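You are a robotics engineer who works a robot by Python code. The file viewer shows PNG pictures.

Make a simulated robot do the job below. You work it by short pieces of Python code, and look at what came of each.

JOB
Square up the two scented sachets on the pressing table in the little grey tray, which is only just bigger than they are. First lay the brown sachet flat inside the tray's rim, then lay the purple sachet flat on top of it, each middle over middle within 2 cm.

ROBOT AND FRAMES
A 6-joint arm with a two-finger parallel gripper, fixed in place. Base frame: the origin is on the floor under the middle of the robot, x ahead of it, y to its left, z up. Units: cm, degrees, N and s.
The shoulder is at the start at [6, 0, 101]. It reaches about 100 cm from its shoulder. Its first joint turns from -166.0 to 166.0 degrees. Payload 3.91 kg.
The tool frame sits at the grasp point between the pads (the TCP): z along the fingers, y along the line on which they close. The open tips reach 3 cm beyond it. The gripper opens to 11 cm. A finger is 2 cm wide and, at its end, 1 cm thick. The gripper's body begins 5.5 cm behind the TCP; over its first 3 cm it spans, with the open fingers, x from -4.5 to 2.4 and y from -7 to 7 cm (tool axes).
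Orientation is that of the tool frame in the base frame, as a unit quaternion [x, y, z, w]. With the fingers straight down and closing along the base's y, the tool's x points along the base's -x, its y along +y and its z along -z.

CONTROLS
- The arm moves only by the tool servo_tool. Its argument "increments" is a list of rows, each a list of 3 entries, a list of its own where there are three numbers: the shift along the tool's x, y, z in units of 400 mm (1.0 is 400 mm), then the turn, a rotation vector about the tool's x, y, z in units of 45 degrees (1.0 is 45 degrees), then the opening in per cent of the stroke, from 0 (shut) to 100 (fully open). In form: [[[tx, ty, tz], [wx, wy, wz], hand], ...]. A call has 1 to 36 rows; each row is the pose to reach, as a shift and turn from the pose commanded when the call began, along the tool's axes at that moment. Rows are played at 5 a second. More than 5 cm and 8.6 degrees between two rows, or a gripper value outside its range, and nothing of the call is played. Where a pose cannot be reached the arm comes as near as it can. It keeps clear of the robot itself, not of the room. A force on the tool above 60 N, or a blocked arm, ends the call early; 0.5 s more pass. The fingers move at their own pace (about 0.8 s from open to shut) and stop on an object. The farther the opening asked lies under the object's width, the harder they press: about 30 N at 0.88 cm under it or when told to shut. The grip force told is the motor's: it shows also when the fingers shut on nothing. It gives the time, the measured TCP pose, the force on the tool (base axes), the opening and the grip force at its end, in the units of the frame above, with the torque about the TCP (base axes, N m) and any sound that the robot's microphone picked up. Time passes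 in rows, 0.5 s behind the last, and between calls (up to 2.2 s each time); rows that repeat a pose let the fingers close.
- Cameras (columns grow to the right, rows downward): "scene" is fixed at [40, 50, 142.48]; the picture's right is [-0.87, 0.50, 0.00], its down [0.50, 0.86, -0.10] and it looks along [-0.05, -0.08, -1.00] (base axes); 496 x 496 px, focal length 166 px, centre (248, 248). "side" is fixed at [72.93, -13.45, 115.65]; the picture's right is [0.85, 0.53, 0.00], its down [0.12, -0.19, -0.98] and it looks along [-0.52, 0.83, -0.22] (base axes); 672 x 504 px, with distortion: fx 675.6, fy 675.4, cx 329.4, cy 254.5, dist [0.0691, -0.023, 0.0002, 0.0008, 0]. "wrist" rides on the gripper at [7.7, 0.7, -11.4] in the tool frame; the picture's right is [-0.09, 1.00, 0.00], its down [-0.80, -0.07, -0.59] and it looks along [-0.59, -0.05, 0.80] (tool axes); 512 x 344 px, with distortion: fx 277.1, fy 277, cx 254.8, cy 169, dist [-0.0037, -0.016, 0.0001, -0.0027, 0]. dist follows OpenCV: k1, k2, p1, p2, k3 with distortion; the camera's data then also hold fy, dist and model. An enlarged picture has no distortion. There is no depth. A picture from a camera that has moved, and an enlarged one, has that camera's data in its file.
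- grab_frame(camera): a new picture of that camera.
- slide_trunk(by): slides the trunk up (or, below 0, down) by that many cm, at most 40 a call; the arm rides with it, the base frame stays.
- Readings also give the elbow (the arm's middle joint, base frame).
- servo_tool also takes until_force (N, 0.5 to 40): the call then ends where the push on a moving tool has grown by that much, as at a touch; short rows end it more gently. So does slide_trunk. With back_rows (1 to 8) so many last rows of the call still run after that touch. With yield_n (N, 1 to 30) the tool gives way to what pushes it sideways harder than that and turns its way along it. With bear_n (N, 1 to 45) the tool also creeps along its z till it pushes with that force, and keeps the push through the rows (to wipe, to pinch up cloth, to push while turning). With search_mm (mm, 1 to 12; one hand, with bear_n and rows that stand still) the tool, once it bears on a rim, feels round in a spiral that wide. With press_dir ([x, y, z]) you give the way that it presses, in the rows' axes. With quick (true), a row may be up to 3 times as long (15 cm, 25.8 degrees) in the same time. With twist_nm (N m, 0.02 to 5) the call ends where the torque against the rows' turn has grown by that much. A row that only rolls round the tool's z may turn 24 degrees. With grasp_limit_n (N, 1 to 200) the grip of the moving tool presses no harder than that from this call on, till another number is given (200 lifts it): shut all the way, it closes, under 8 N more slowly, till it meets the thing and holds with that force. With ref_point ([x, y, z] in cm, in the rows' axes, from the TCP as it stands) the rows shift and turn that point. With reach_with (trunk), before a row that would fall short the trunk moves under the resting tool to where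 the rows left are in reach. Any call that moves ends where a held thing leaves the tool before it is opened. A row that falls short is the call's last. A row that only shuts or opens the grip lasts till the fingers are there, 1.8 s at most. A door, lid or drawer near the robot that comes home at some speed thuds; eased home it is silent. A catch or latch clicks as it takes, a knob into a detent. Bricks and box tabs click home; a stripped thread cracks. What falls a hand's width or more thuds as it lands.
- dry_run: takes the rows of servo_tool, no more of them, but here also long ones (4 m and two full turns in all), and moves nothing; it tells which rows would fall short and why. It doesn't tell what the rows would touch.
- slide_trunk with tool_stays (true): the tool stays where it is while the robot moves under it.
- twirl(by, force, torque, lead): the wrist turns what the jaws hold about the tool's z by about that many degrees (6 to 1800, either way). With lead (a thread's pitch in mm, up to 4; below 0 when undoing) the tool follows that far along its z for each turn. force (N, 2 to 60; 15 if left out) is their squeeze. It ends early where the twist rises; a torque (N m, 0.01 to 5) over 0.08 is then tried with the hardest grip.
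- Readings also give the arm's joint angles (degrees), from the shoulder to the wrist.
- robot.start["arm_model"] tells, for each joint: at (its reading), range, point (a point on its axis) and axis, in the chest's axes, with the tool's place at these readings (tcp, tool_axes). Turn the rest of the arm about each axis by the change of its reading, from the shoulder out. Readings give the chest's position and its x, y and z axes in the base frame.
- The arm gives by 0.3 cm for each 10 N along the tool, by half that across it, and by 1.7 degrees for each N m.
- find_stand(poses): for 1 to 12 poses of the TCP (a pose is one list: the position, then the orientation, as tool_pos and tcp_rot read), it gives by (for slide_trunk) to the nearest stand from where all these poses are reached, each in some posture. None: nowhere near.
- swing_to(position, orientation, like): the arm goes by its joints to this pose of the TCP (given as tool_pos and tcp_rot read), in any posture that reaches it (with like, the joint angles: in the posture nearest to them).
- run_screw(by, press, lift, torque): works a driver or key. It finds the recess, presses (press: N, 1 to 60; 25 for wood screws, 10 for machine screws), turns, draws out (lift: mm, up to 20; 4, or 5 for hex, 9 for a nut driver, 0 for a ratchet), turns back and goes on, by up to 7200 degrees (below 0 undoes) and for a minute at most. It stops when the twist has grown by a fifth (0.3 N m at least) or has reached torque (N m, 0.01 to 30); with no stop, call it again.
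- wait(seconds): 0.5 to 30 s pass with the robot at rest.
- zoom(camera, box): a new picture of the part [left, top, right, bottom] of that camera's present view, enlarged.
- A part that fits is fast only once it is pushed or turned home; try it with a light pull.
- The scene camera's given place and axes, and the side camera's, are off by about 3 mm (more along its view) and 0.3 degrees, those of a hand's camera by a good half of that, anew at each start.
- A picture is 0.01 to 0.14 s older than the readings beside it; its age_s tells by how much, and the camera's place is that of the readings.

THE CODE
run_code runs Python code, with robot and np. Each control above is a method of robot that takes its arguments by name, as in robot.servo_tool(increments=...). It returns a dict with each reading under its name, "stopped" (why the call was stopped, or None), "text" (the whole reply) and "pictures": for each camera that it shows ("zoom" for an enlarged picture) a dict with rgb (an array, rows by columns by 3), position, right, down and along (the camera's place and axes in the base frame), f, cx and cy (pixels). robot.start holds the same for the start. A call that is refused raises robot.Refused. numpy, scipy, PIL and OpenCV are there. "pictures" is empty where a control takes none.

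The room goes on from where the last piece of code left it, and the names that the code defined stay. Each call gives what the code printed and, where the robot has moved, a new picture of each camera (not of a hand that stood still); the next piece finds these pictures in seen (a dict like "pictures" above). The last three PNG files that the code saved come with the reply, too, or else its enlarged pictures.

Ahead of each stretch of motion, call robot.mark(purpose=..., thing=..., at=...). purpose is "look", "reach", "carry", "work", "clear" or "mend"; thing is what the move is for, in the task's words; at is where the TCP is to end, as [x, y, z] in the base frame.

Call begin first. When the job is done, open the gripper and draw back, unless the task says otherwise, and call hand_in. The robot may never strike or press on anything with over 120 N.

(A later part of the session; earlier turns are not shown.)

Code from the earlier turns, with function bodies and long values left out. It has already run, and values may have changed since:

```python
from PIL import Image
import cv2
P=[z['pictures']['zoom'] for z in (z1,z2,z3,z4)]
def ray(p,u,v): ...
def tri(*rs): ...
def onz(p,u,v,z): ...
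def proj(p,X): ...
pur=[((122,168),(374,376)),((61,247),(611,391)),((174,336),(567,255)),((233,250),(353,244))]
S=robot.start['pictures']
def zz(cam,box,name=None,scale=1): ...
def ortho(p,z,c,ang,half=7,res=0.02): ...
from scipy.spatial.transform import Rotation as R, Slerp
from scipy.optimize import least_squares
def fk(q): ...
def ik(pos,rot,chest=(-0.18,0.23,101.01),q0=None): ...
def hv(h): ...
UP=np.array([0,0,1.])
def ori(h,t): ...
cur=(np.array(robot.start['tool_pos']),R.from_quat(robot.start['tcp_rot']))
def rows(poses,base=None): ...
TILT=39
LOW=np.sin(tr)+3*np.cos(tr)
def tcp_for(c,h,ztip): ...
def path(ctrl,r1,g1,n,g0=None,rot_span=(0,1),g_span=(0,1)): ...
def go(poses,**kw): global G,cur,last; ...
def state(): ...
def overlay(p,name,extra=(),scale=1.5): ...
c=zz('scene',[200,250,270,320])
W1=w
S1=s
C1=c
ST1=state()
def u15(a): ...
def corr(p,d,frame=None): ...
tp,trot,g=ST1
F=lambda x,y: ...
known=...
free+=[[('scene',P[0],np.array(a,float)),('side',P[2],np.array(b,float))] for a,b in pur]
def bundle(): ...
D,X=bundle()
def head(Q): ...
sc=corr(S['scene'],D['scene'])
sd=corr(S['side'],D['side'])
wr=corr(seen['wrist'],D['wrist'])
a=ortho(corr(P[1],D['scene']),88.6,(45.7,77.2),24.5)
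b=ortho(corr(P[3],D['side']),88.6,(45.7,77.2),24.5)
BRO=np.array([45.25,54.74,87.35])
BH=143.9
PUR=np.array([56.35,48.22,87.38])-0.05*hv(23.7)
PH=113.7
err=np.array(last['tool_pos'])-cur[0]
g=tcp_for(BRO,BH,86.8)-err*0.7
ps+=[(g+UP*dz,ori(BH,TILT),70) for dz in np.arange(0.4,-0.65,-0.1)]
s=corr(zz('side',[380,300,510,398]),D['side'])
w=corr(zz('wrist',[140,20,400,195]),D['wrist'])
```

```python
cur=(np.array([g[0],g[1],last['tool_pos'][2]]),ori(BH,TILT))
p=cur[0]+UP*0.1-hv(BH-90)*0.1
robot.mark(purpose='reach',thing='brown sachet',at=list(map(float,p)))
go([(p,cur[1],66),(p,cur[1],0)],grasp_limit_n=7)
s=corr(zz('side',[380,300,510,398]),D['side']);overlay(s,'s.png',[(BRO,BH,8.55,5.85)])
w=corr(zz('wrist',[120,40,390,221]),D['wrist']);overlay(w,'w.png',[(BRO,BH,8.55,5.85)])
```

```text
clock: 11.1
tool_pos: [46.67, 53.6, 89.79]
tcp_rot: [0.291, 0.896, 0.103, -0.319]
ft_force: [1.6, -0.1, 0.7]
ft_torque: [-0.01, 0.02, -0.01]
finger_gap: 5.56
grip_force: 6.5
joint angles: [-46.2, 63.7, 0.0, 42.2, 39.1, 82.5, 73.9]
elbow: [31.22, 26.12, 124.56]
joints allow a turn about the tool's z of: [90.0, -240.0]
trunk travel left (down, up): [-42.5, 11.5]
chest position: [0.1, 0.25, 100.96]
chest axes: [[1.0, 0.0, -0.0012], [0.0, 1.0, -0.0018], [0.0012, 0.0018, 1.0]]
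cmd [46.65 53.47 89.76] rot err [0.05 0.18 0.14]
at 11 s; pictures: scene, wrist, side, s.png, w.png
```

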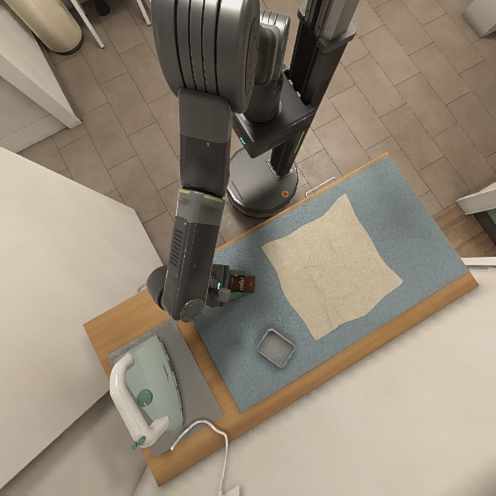

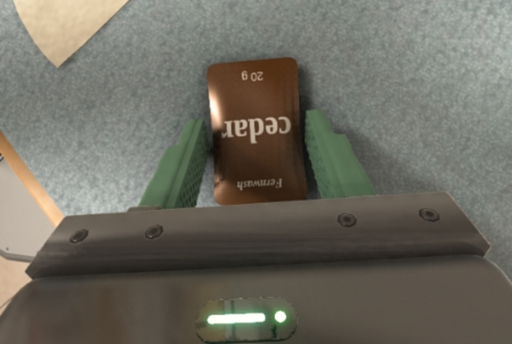

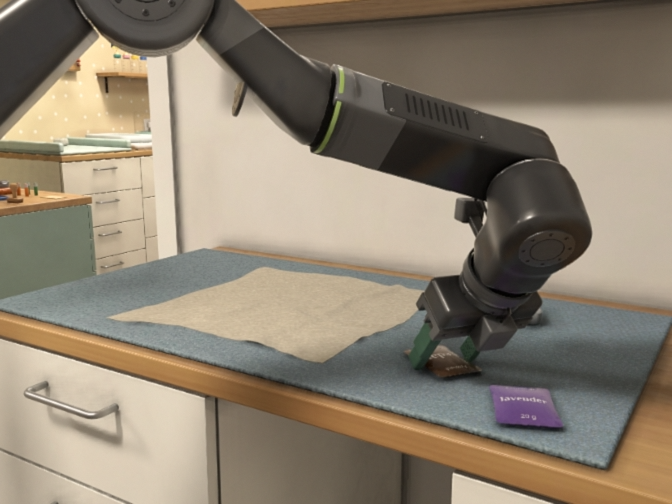

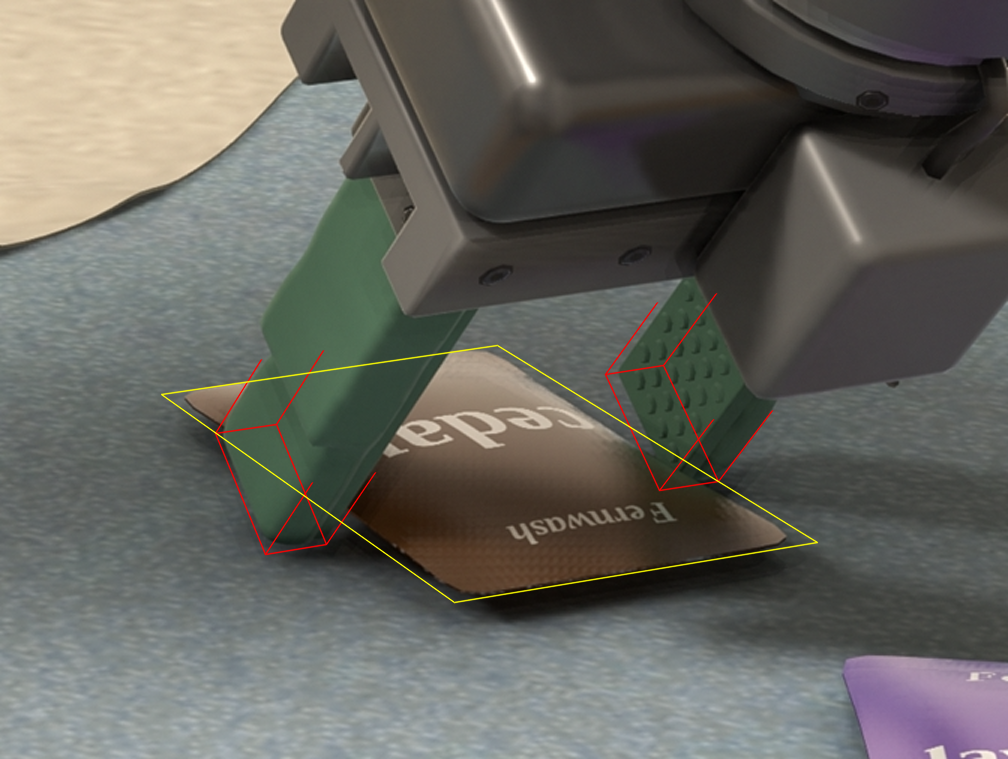

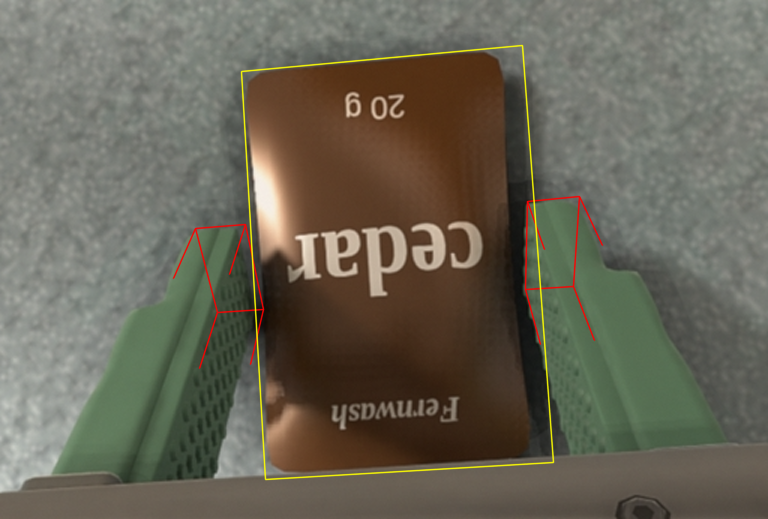

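```python
TRAY=np.array([45.63,77.06,88.58]);TH=114.9
tp,trot,_=state();REL=trot.inv().apply(BRO-tp);REL[1]=0;print(REL)
hov=TRAY-ori(TH,TILT).apply(REL);hov[2]=90.4+LOW
hov[:2]-=np.array([0.05,0.15])
ps=path([cur[0]+UP*8,hov+np.array([0,-7,3.0]),hov],ori(TH,TILT),0,18,rot_span=(0.12,.9))
print([round(ik(p,r)[0][3],1) for p,r,_ in ps[-8:]],[round(p[2]-LOW,1) for p,_,_ in ps])
d=robot.dry_run(increments=rows(ps));print(d['text'])
if 'every row' in d['text']:
    robot.mark(purpose='carry',thing='brown sachet',at=list(map(float,hov)))
    go(ps)
    tp,trot,_=state();cs=tp+trot.apply(REL)
    ex=[(TRAY,TH,9.4,7.35),(cs,TH,8.55,5.6)]
    S2=zz('side',[450,250,570,340]);overlay(corr(S2,D['side']),'s.png',ex)
    W2=zz('wrist',[120,30,390,211]);overlay(corr(W2,D['wrist']),'w.png',ex,2)
    C2=zz('scene',[240,310,315,385]);overlay(corr(C2,D['scene']),'c.png',ex)
```

```text
[-0.13  0.    3.04]
[np.float64(24.5), np.float64(21.5), np.float64(18.5), np.float64(15.5), np.float64(11.9), np.float64(7.9), np.float64(5.1), np.float64(4.1)] [np.float64(87.0), np.float64(87.7), np.float64(88.6), np.float64(89.8), np.float64(90.9), np.float64(91.8), np.float64(92.3), np.float64(92.7), np.float64(92.8), np.float64(92.7), np.float64(92.5), np.float64(92.2), np.float64(91.8), np.float64(91.4), np.float64(91.1), np.float64(90.7), np.float64(90.5), np.float64(90.4)]
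every row is in reach
clock: 15.2
tool_pos: [46.28, 75.3, 93.44]
tcp_rot: [0.506, 0.795, 0.18, -0.282]
ft_force: [-0.5, -0.4, -0.3]
ft_torque: [0.01, -0.02, -0.01]
finger_gap: 5.35
grip_force: 5.4
joint angles: [-58.2, 78.7, 0.0, 5.1, 33.1, 74.8, 120.3]
elbow: [27.61, 34.73, 114.38]
joints allow a turn about the tool's z of: [50.0, -290.0]
trunk travel left (down, up): [-42.5, 11.5]
chest position: [0.15, 0.26, 100.98]
chest axes: [[1.0, 0.0, -0.001], [0.0, 1.0, -0.0026], [0.001, 0.0026, 1.0]]
cmd [46.34 75.27 93.36] rot err [ 0.1  -0.    0.13]
at 15 s; pictures: scene, wrist, side, s.png, w.png, c.png
```

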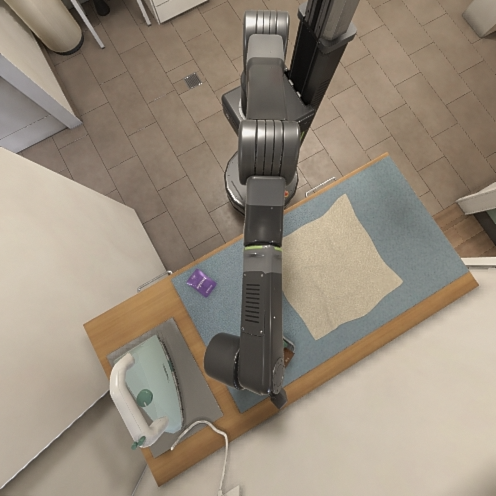

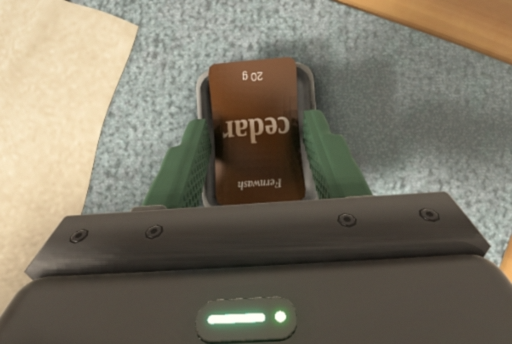

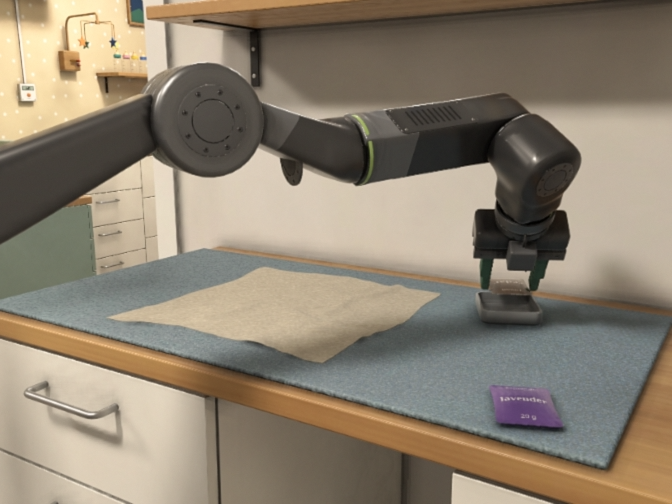

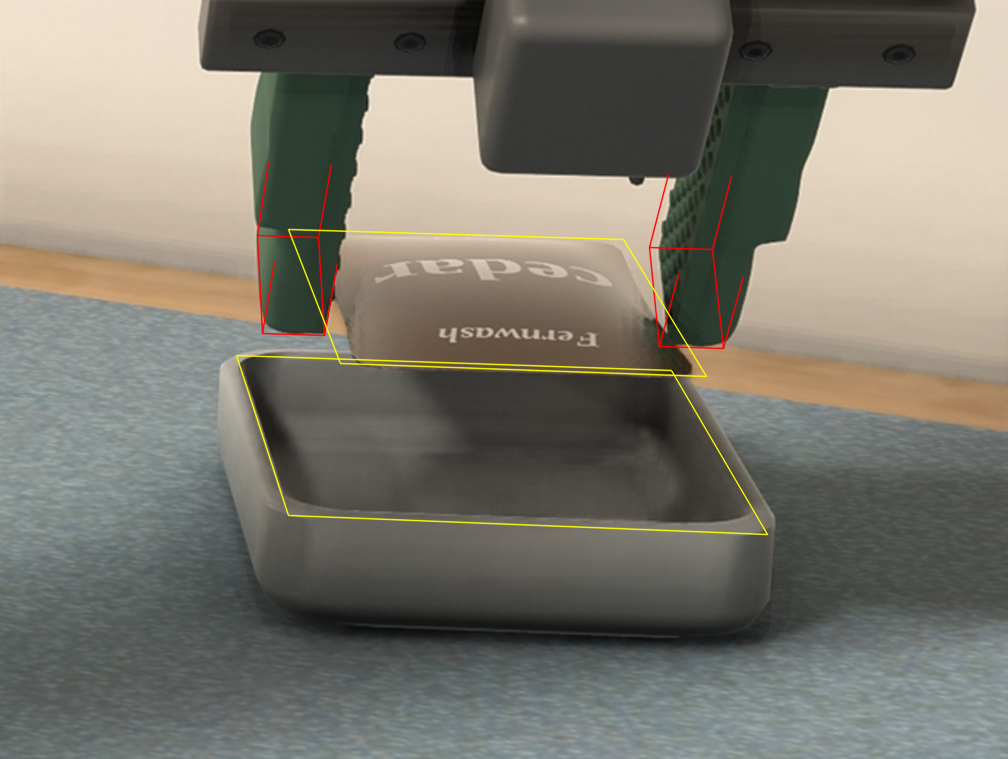

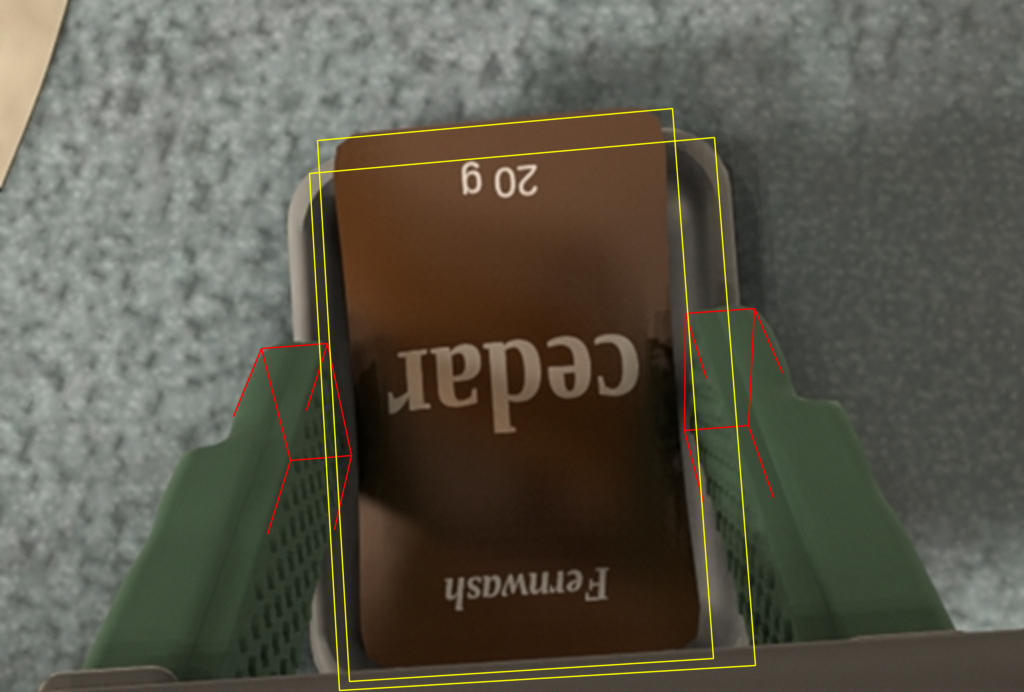

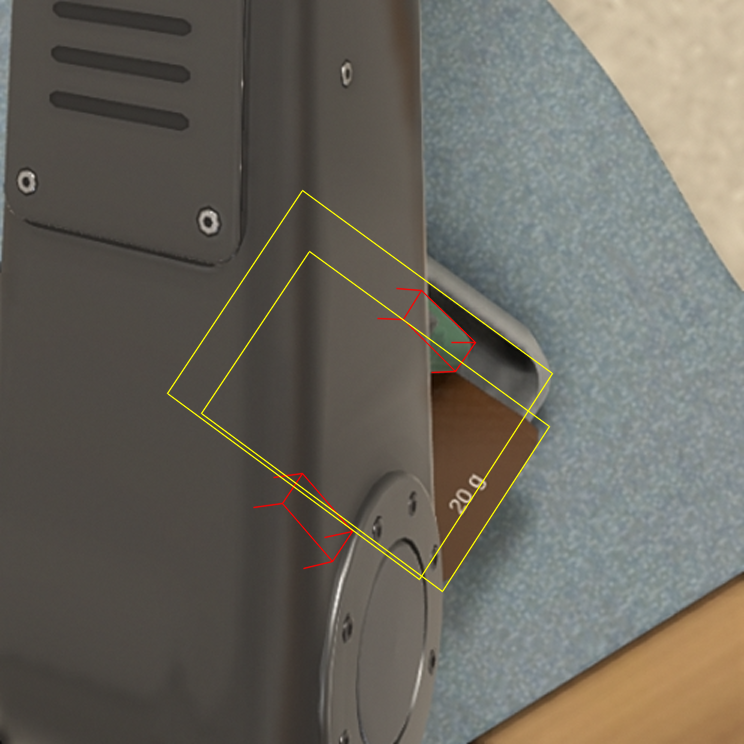

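```python
p=cur[0]+hv(TH-90)*0.08+hv(TH)*0.03;p[2]=88.62+LOW
robot.mark(purpose='carry',thing='brown sachet',at=list(map(float,p)))
go(path([p+UP*.8,p],cur[1],0,7),until_force=2)
tp,trot,_=state();cs=tp+trot.apply(REL);print(cs,tp[2]-LOW)
ex=[(TRAY,TH,9.4,7.35)]
overlay(corr(zz('side',[455,265,565,340]),D['side']),'s.png',ex)
overlay(corr(zz('wrist',[120,30,390,211]),D['wrist']),'w.png',ex,2)
```

```text
clock: 17.1
tool_pos: [46.37, 75.37, 91.52]
tcp_rot: [0.506, 0.795, 0.18, -0.282]
ft_force: [0.2, 0.0, -0.6]
ft_torque: [0.0, -0.05, -0.02]
finger_gap: 5.35
grip_force: 5.1
joint angles: [-58.2, 80.0, 0.0, 5.2, 33.3, 73.6, 119.6]
elbow: [27.81, 35.51, 113.37]
joints allow a turn about the tool's z of: [50.0, -290.0]
trunk travel left (down, up): [-42.5, 11.5]
chest position: [0.15, 0.26, 100.98]
chest axes: [[1.0, 0.0, -0.0011], [0.0, 1.0, -0.0025], [0.0011, 0.0025, 1.0]]
cmd [46.4  75.33 91.58] rot err [ 0.1  -0.    0.13]
[45.6  77.02 89.08] 88.55924172457925
at 17 s; pictures: scene, wrist, side, s.png, w.png
```

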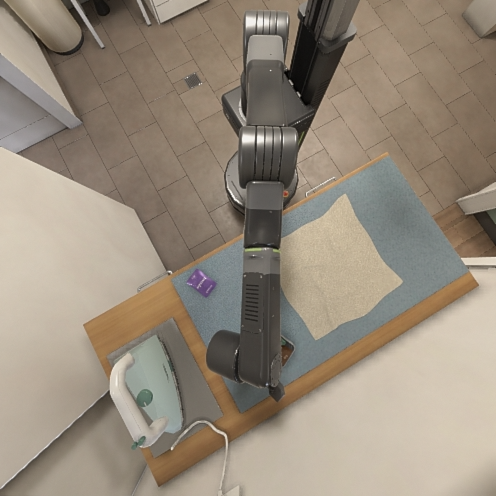

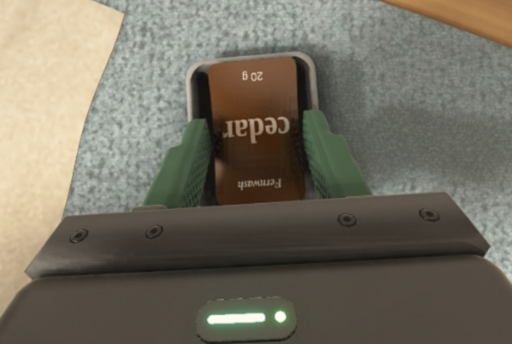

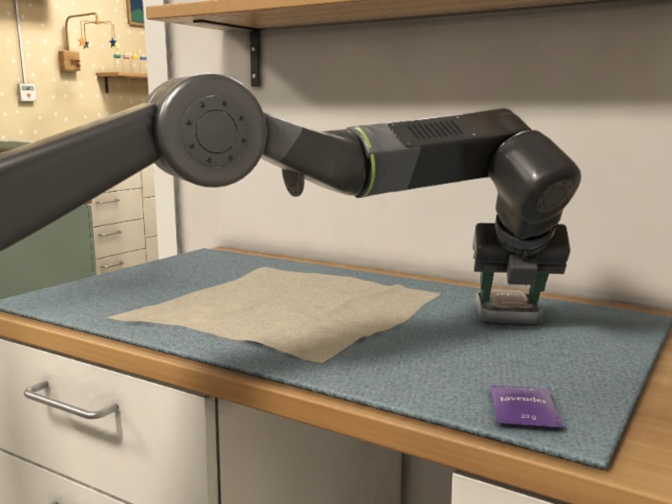

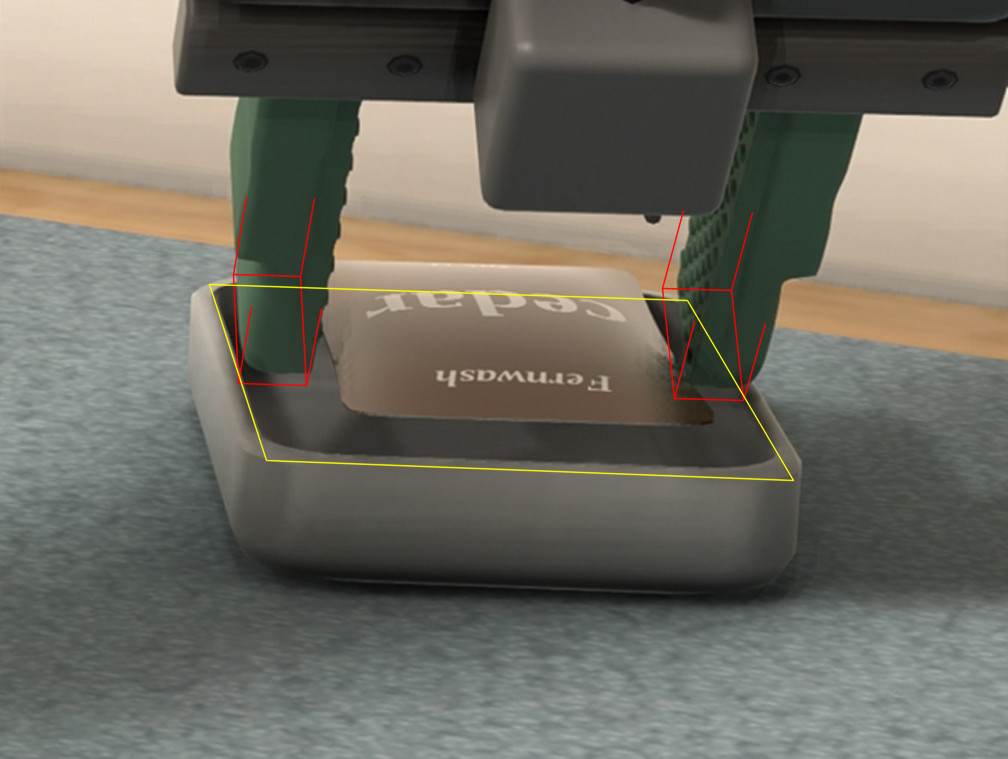

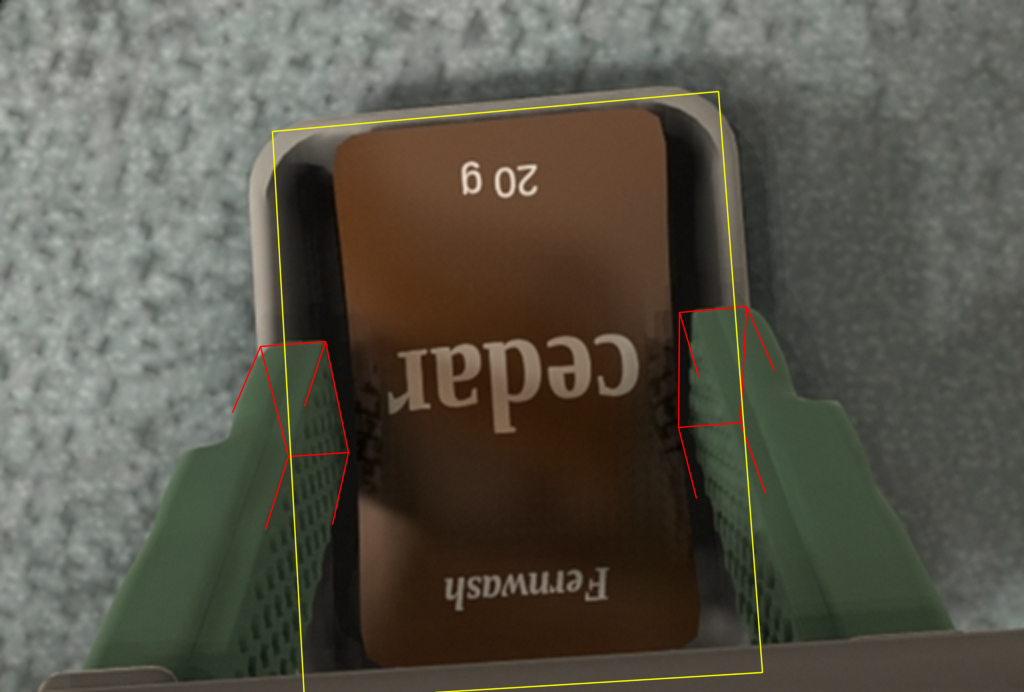

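```python
p=cur[0]+UP*0.08
robot.mark(purpose='clear',thing='brown sachet',at=list(map(float,p)))
go([(p,cur[1],53),(p,cur[1],58),(p,cur[1],64)])
overlay(corr(zz('side',[455,265,565,340]),D['side']),'s.png',ex)
W3=zz('wrist',[120,30,390,211]);overlay(corr(W3,D['wrist']),'w.png',ex+[(TRAY-UP*.95,TH,8.55,5.85)],2)
```

```text
clock: 18.3
tool_pos: [46.38, 75.48, 91.71]
tcp_rot: [0.506, 0.795, 0.179, -0.282]
ft_force: [-0.2, -0.1, 0.2]
mean force: [-0.22, -0.24, 0.05]
ft_torque: [0.03, 0.03, 0.01]
finger_gap: 7.06
grip_force: 0.1
joint angles: [-58.2, 80.1, 0.0, 4.9, 33.3, 74.0, 119.8]
elbow: [27.98, 35.53, 113.19]
joints allow a turn about the tool's z of: [50.0, -290.0]
trunk travel left (down, up): [-42.5, 11.5]
chest position: [0.14, 0.25, 100.98]
chest axes: [[1.0, 0.0, -0.001], [0.0, 1.0, -0.0025], [0.001, 0.0025, 1.0]]
cmd [46.4  75.33 91.66] rot err [0.01 0.05 0.16]
at 18 s; pictures: scene, wrist, side, s.png, w.png
```

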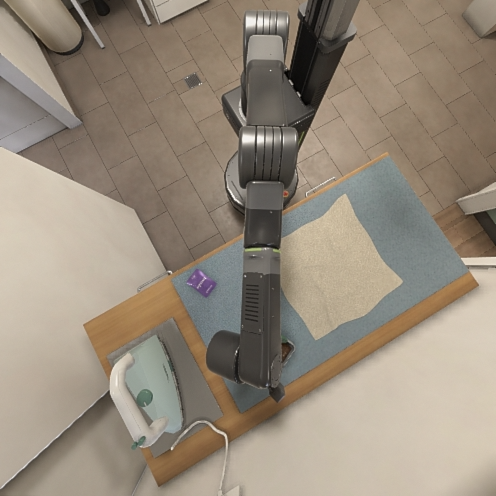

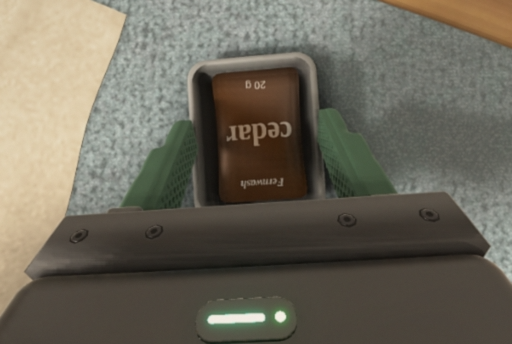

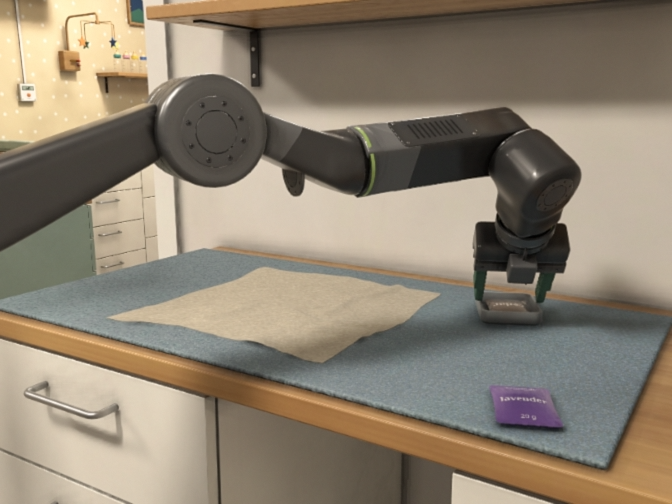

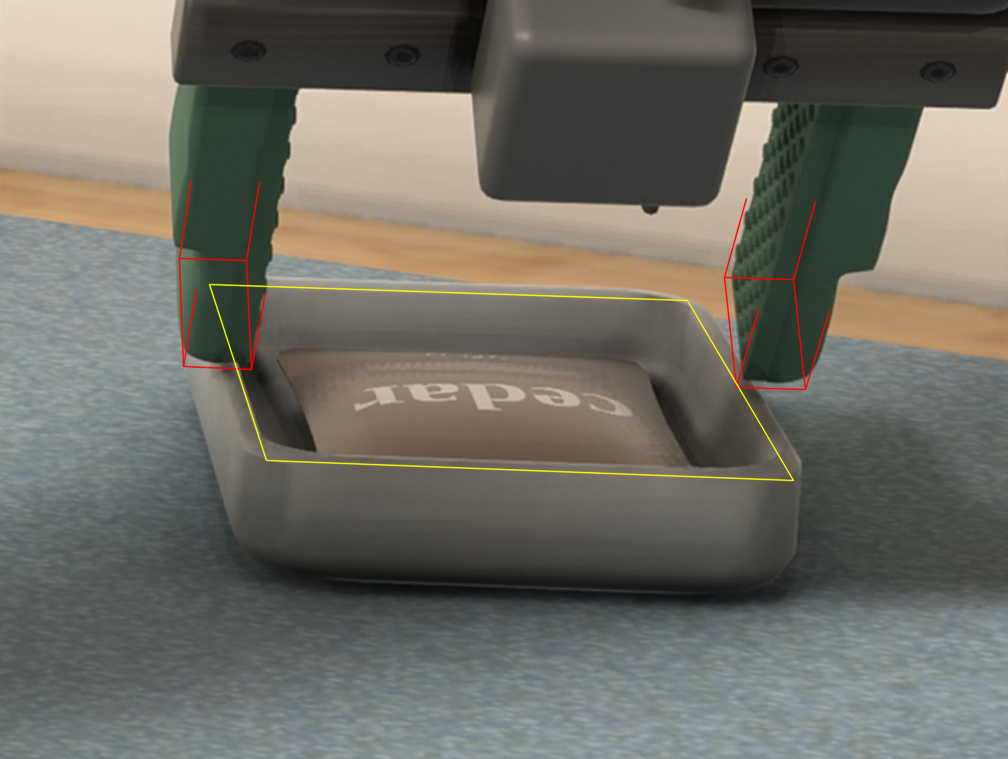

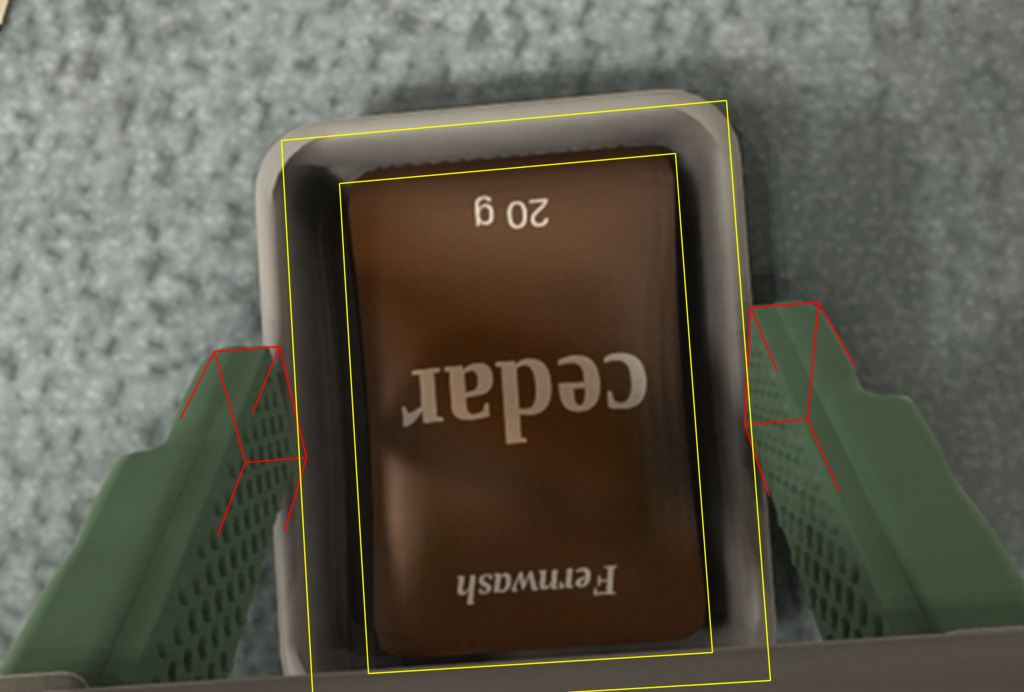

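```python
pre=tcp_for(PUR,PH,89.3)-np.array([0.05,0.12,0])
ps=path([cur[0]+np.array([0,-2,8]),pre+np.array([-1,3,7]),pre],ori(PH,TILT),72,17,g_span=(.2,.6))
print([round(ik(p,r)[0][3],1) for p,r,_ in ps[:6]],[round(p[2]-LOW,1) for p,_,_ in ps])
d=robot.dry_run(increments=rows(ps));print(d['text'])
if 'every row' in d['text']:
    robot.mark(purpose='reach',thing='purple sachet',at=list(map(float,pre)))
    go(ps)
    ex=[(PUR,PH,8.55,5.85)]
    overlay(corr(zz('side',[460,340,600,445]),D['side']),'s.png',ex)
    W4=zz('wrist',[120,30,390,211]);overlay(corr(W4,D['wrist']),'w.png',ex,2)
    C4=zz('scene',[240,310,315,385]);Image.fromarray(ortho(corr(C4,D['scene']),87.65,TRAY,TH-90)).save('c.png')
```

```text
[np.float64(4.9), np.float64(6.2), np.float64(9.1), np.float64(13.3), np.float64(18.1), np.float64(22.9)] [np.float64(89.0), np.float64(89.9), np.float64(91.1), np.float64(92.2), np.float64(93.2), np.float64(93.9), np.float64(94.4), np.float64(94.6), np.float64(94.6), np.float64(94.4), np.float64(93.9), np.float64(93.3), np.float64(92.4), np.float64(91.4), np.float64(90.4), np.float64(89.6), np.float64(89.3)]
every row is in reach
clock: 21.9
tool_pos: [57.08, 46.49, 92.31]
tcp_rot: [0.515, 0.79, 0.182, -0.279]
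ft_force: [-0.1, -0.1, 0.1]
ft_torque: [0.01, 0.04, -0.01]
finger_gap: 7.94
grip_force: 0.1
joint angles: [-35.8, 58.4, 0.0, 48.6, 41.2, 69.4, 88.0]
elbow: [33.7, 19.73, 127.8]
joints allow a turn about the tool's z of: [80.0, -260.0]
trunk travel left (down, up): [-42.5, 11.5]
chest position: [0.28, 0.09, 100.93]
chest axes: [[1.0, 0.0, -0.0016], [0.0, 1.0, -0.0015], [0.0016, 0.0015, 1.0]]
cmd [57.02 46.33 92.26] rot err [-0.08 -0.05  0.1 ]
at 22 s; pictures: scene, wrist, side, s.png, w.png, c.png
```

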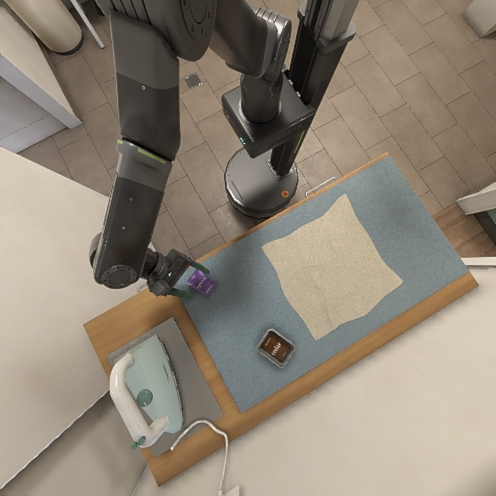

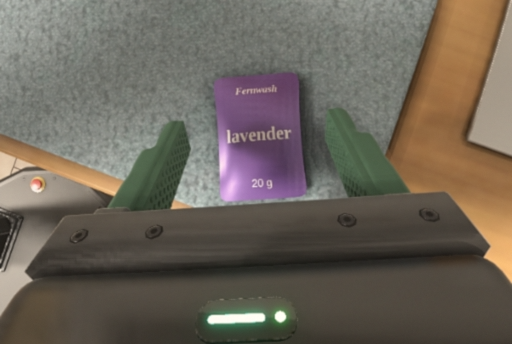

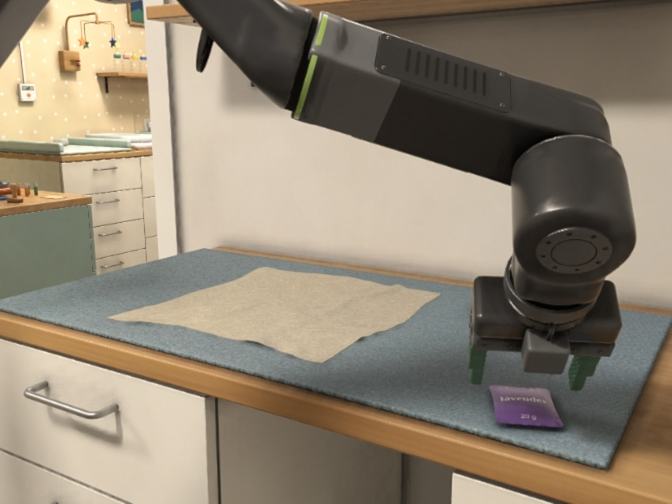

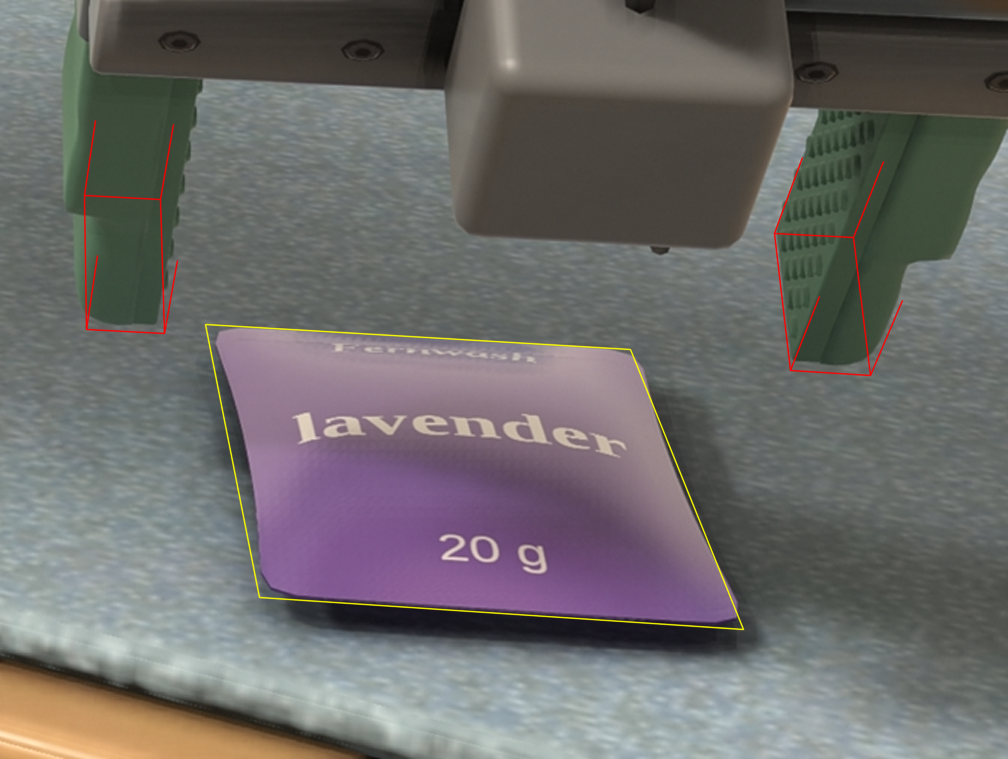

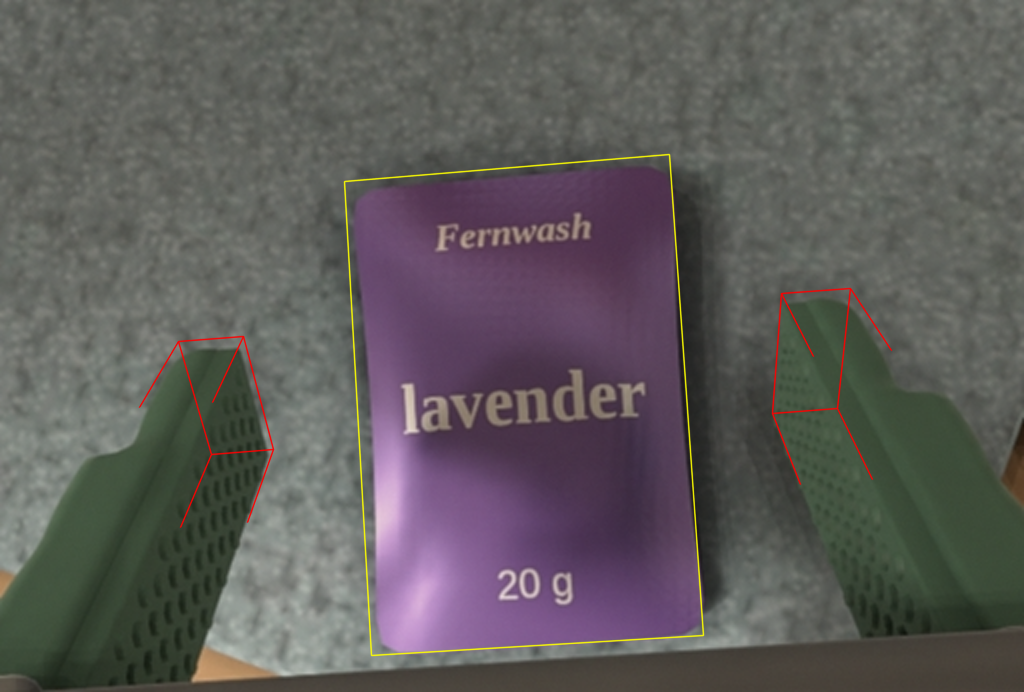

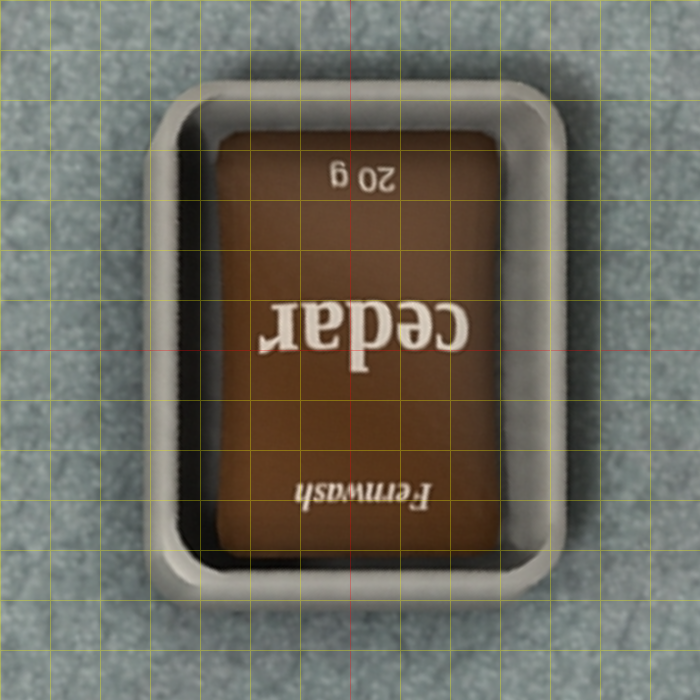

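```python
PUR=PUR+hv(PH-90)*0.07-hv(PH)*0.03
p=tcp_for(PUR,PH,86.85)-np.array([0.05,0.15,0])
robot.mark(purpose='reach',thing='purple sachet',at=list(map(float,p)))
go(path([p+UP,p],cur[1],68,7),until_force=3)
if not last['stopped']:
    go([(p,cur[1],0)],grasp_limit_n=7)
tp,trot,_=state();print('tip',tp[2]-LOW)
ex=[(PUR,PH,8.55,5.85)]
overlay(corr(zz('side',[460,340,600,445]),D['side']),'s.png',ex)
overlay(corr(zz('wrist',[120,30,390,211]),D['wrist']),'w.png',ex,2)
```

```text
clock: 24.3
tool_pos: [57.11, 46.48, 89.93]
tcp_rot: [0.513, 0.79, 0.183, -0.282]
ft_force: [0.6, 0.1, 0.1]
ft_torque: [-0.04, 0.0, -0.01]
finger_gap: 7.64
grip_force: 0.1
joint angles: [-35.6, 60.3, 0.0, 48.9, 41.9, 67.9, 86.3]
elbow: [34.4, 20.58, 126.32]
joints allow a turn about the tool's z of: [80.0, -250.0]
trunk travel left (down, up): [-42.5, 11.5]
chest position: [0.28, 0.09, 100.93]
chest axes: [[1.0, 0.0, -0.0016], [0.0, 1.0, -0.0015], [0.0016, 0.0015, 1.0]]
cmd [57.1  46.3  89.81] rot err [0.25 0.12 0.31]
clock: 26.4
tool_pos: [57.09, 46.43, 89.91]
tcp_rot: [0.515, 0.789, 0.182, -0.282]
ft_force: [-0.2, 0.4, 0.5]
mean force: [-0.06, 0.17, -0.15]
ft_torque: [0.04, -0.03, 0.01]
finger_gap: 5.56
grip_force: 3.0
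joint angles: [-35.6, 60.3, 0.0, 48.9, 41.9, 68.0, 86.4]
elbow: [34.55, 20.49, 126.44]
joints allow a turn about the tool's z of: [80.0, -250.0]
trunk travel left (down, up): [-42.5, 11.5]
chest position: [0.27, 0.09, 100.93]
chest axes: [[1.0, 0.0, -0.0015], [0.0, 1.0, -0.0014], [0.0015, 0.0014, 1.0]]
cmd [57.1  46.3  89.81] rot err [0.12 0.26 0.1 ]
tip 86.94924172457925
at 26 s; pictures: scene, wrist, side, s.png, w.png
```

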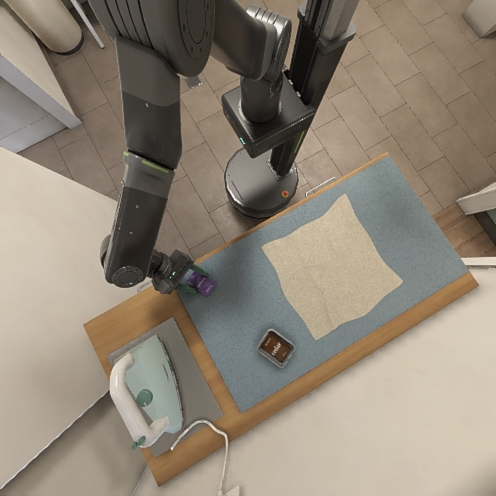

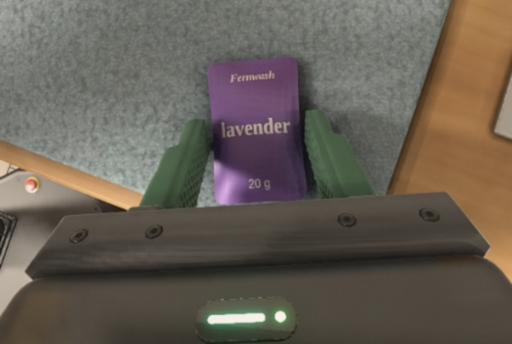

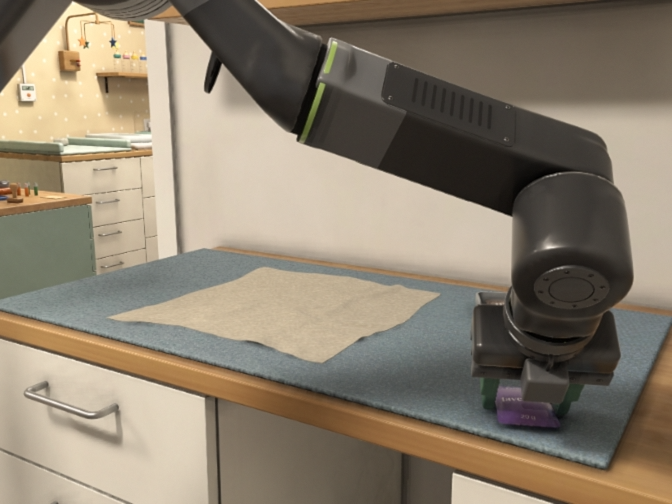

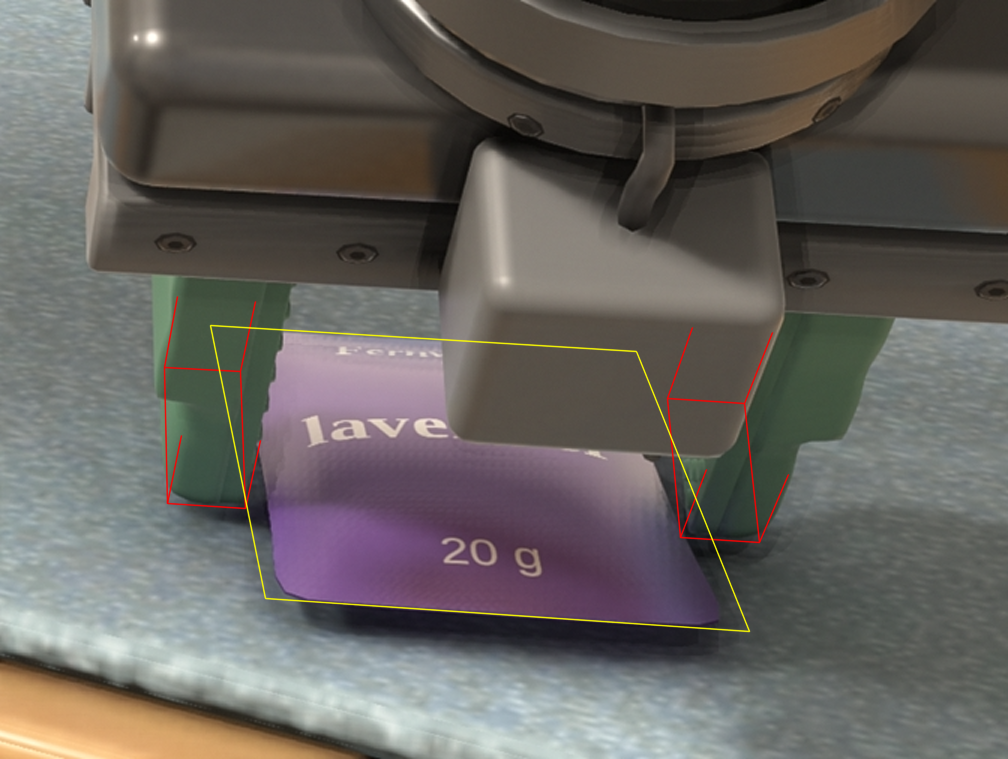

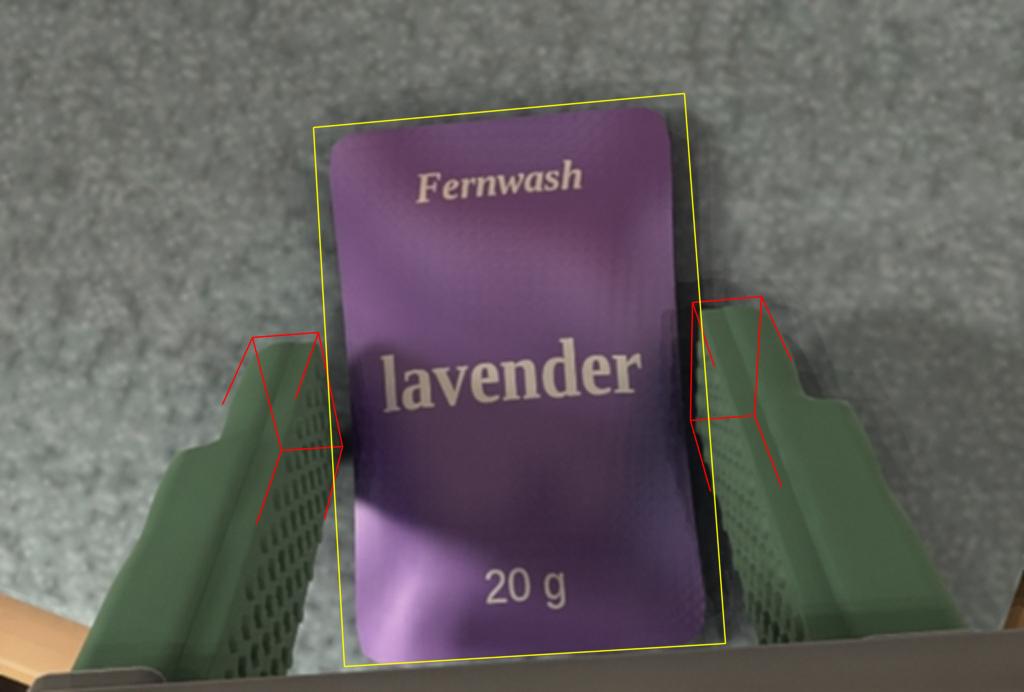

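```python
tp,trot,_=state();REL=trot.inv().apply(PUR-hv(PH)*0.04-tp);REL[1]=0;print(REL)
hov=np.array([46.42,75.33,90.2+LOW])
ps=[(cur[0],cur[1],0)]+path([cur[0]+UP*8,hov+np.array([1,-7,3.2]),hov],ori(TH,TILT),0,20,rot_span=(0.12,.9))
print([round(ik(p,r)[0][3],1) for p,r,_ in ps[-5:]],[round(p[2]-LOW,1) for p,_,_ in ps])
d=robot.dry_run(increments=rows(ps));print(d['text'])
if 'every row' in d['text']:
    robot.mark(purpose='carry',thing='purple sachet',at=list(map(float,hov)))
    go(ps)
    tp,trot,_=state();cs=tp+trot.apply(REL);print(cs)
    ex=[(TRAY,TH,9.4,7.35),(cs,TH,8.55,5.6)]
    overlay(corr(zz('side',[450,250,570,340]),D['side']),'s.png',ex)
    overlay(corr(zz('wrist',[120,30,390,211]),D['wrist']),'w.png',ex,2)
```

```text
[-0.15  0.    3.14]
[np.float64(14.9), np.float64(10.9), np.float64(7.2), np.float64(4.6), np.float64(3.5)] [np.float64(86.8), np.float64(87.1), np.float64(87.8), np.float64(88.8), np.float64(89.9), np.float64(90.8), np.float64(91.6), np.float64(92.1), np.float64(92.5), np.float64(92.7), np.float64(92.8), np.float64(92.7), np.float64(92.6), np.float64(92.3), np.float64(92.0), np.float64(91.7), np.float64(91.3), np.float64(90.9), np.float64(90.6), np.float64(90.3), np.float64(90.2)]
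every row is in reach
clock: 30.9
tool_pos: [46.56, 75.48, 93.07]
tcp_rot: [0.507, 0.794, 0.181, -0.283]
ft_force: [0.5, -0.8, -0.3]
ft_torque: [0.0, 0.02, -0.02]
finger_gap: 5.42
grip_force: 4.1
joint angles: [-58.1, 79.4, 0.0, 4.2, 33.3, 75.1, 120.4]
elbow: [27.7, 34.96, 113.85]
joints allow a turn about the tool's z of: [50.0, -290.0]
trunk travel left (down, up): [-42.5, 11.5]
chest position: [0.17, 0.25, 100.95]
chest axes: [[1.0, 0.0, -0.0011], [0.0, 1.0, -0.0027], [0.0011, 0.0027, 1.0]]
cmd [46.42 75.33 93.16] rot err [ 0.24  0.08 -0.03]
[45.78 77.18 90.54]
at 31 s; pictures: scene, wrist, side, s.png, w.png
```

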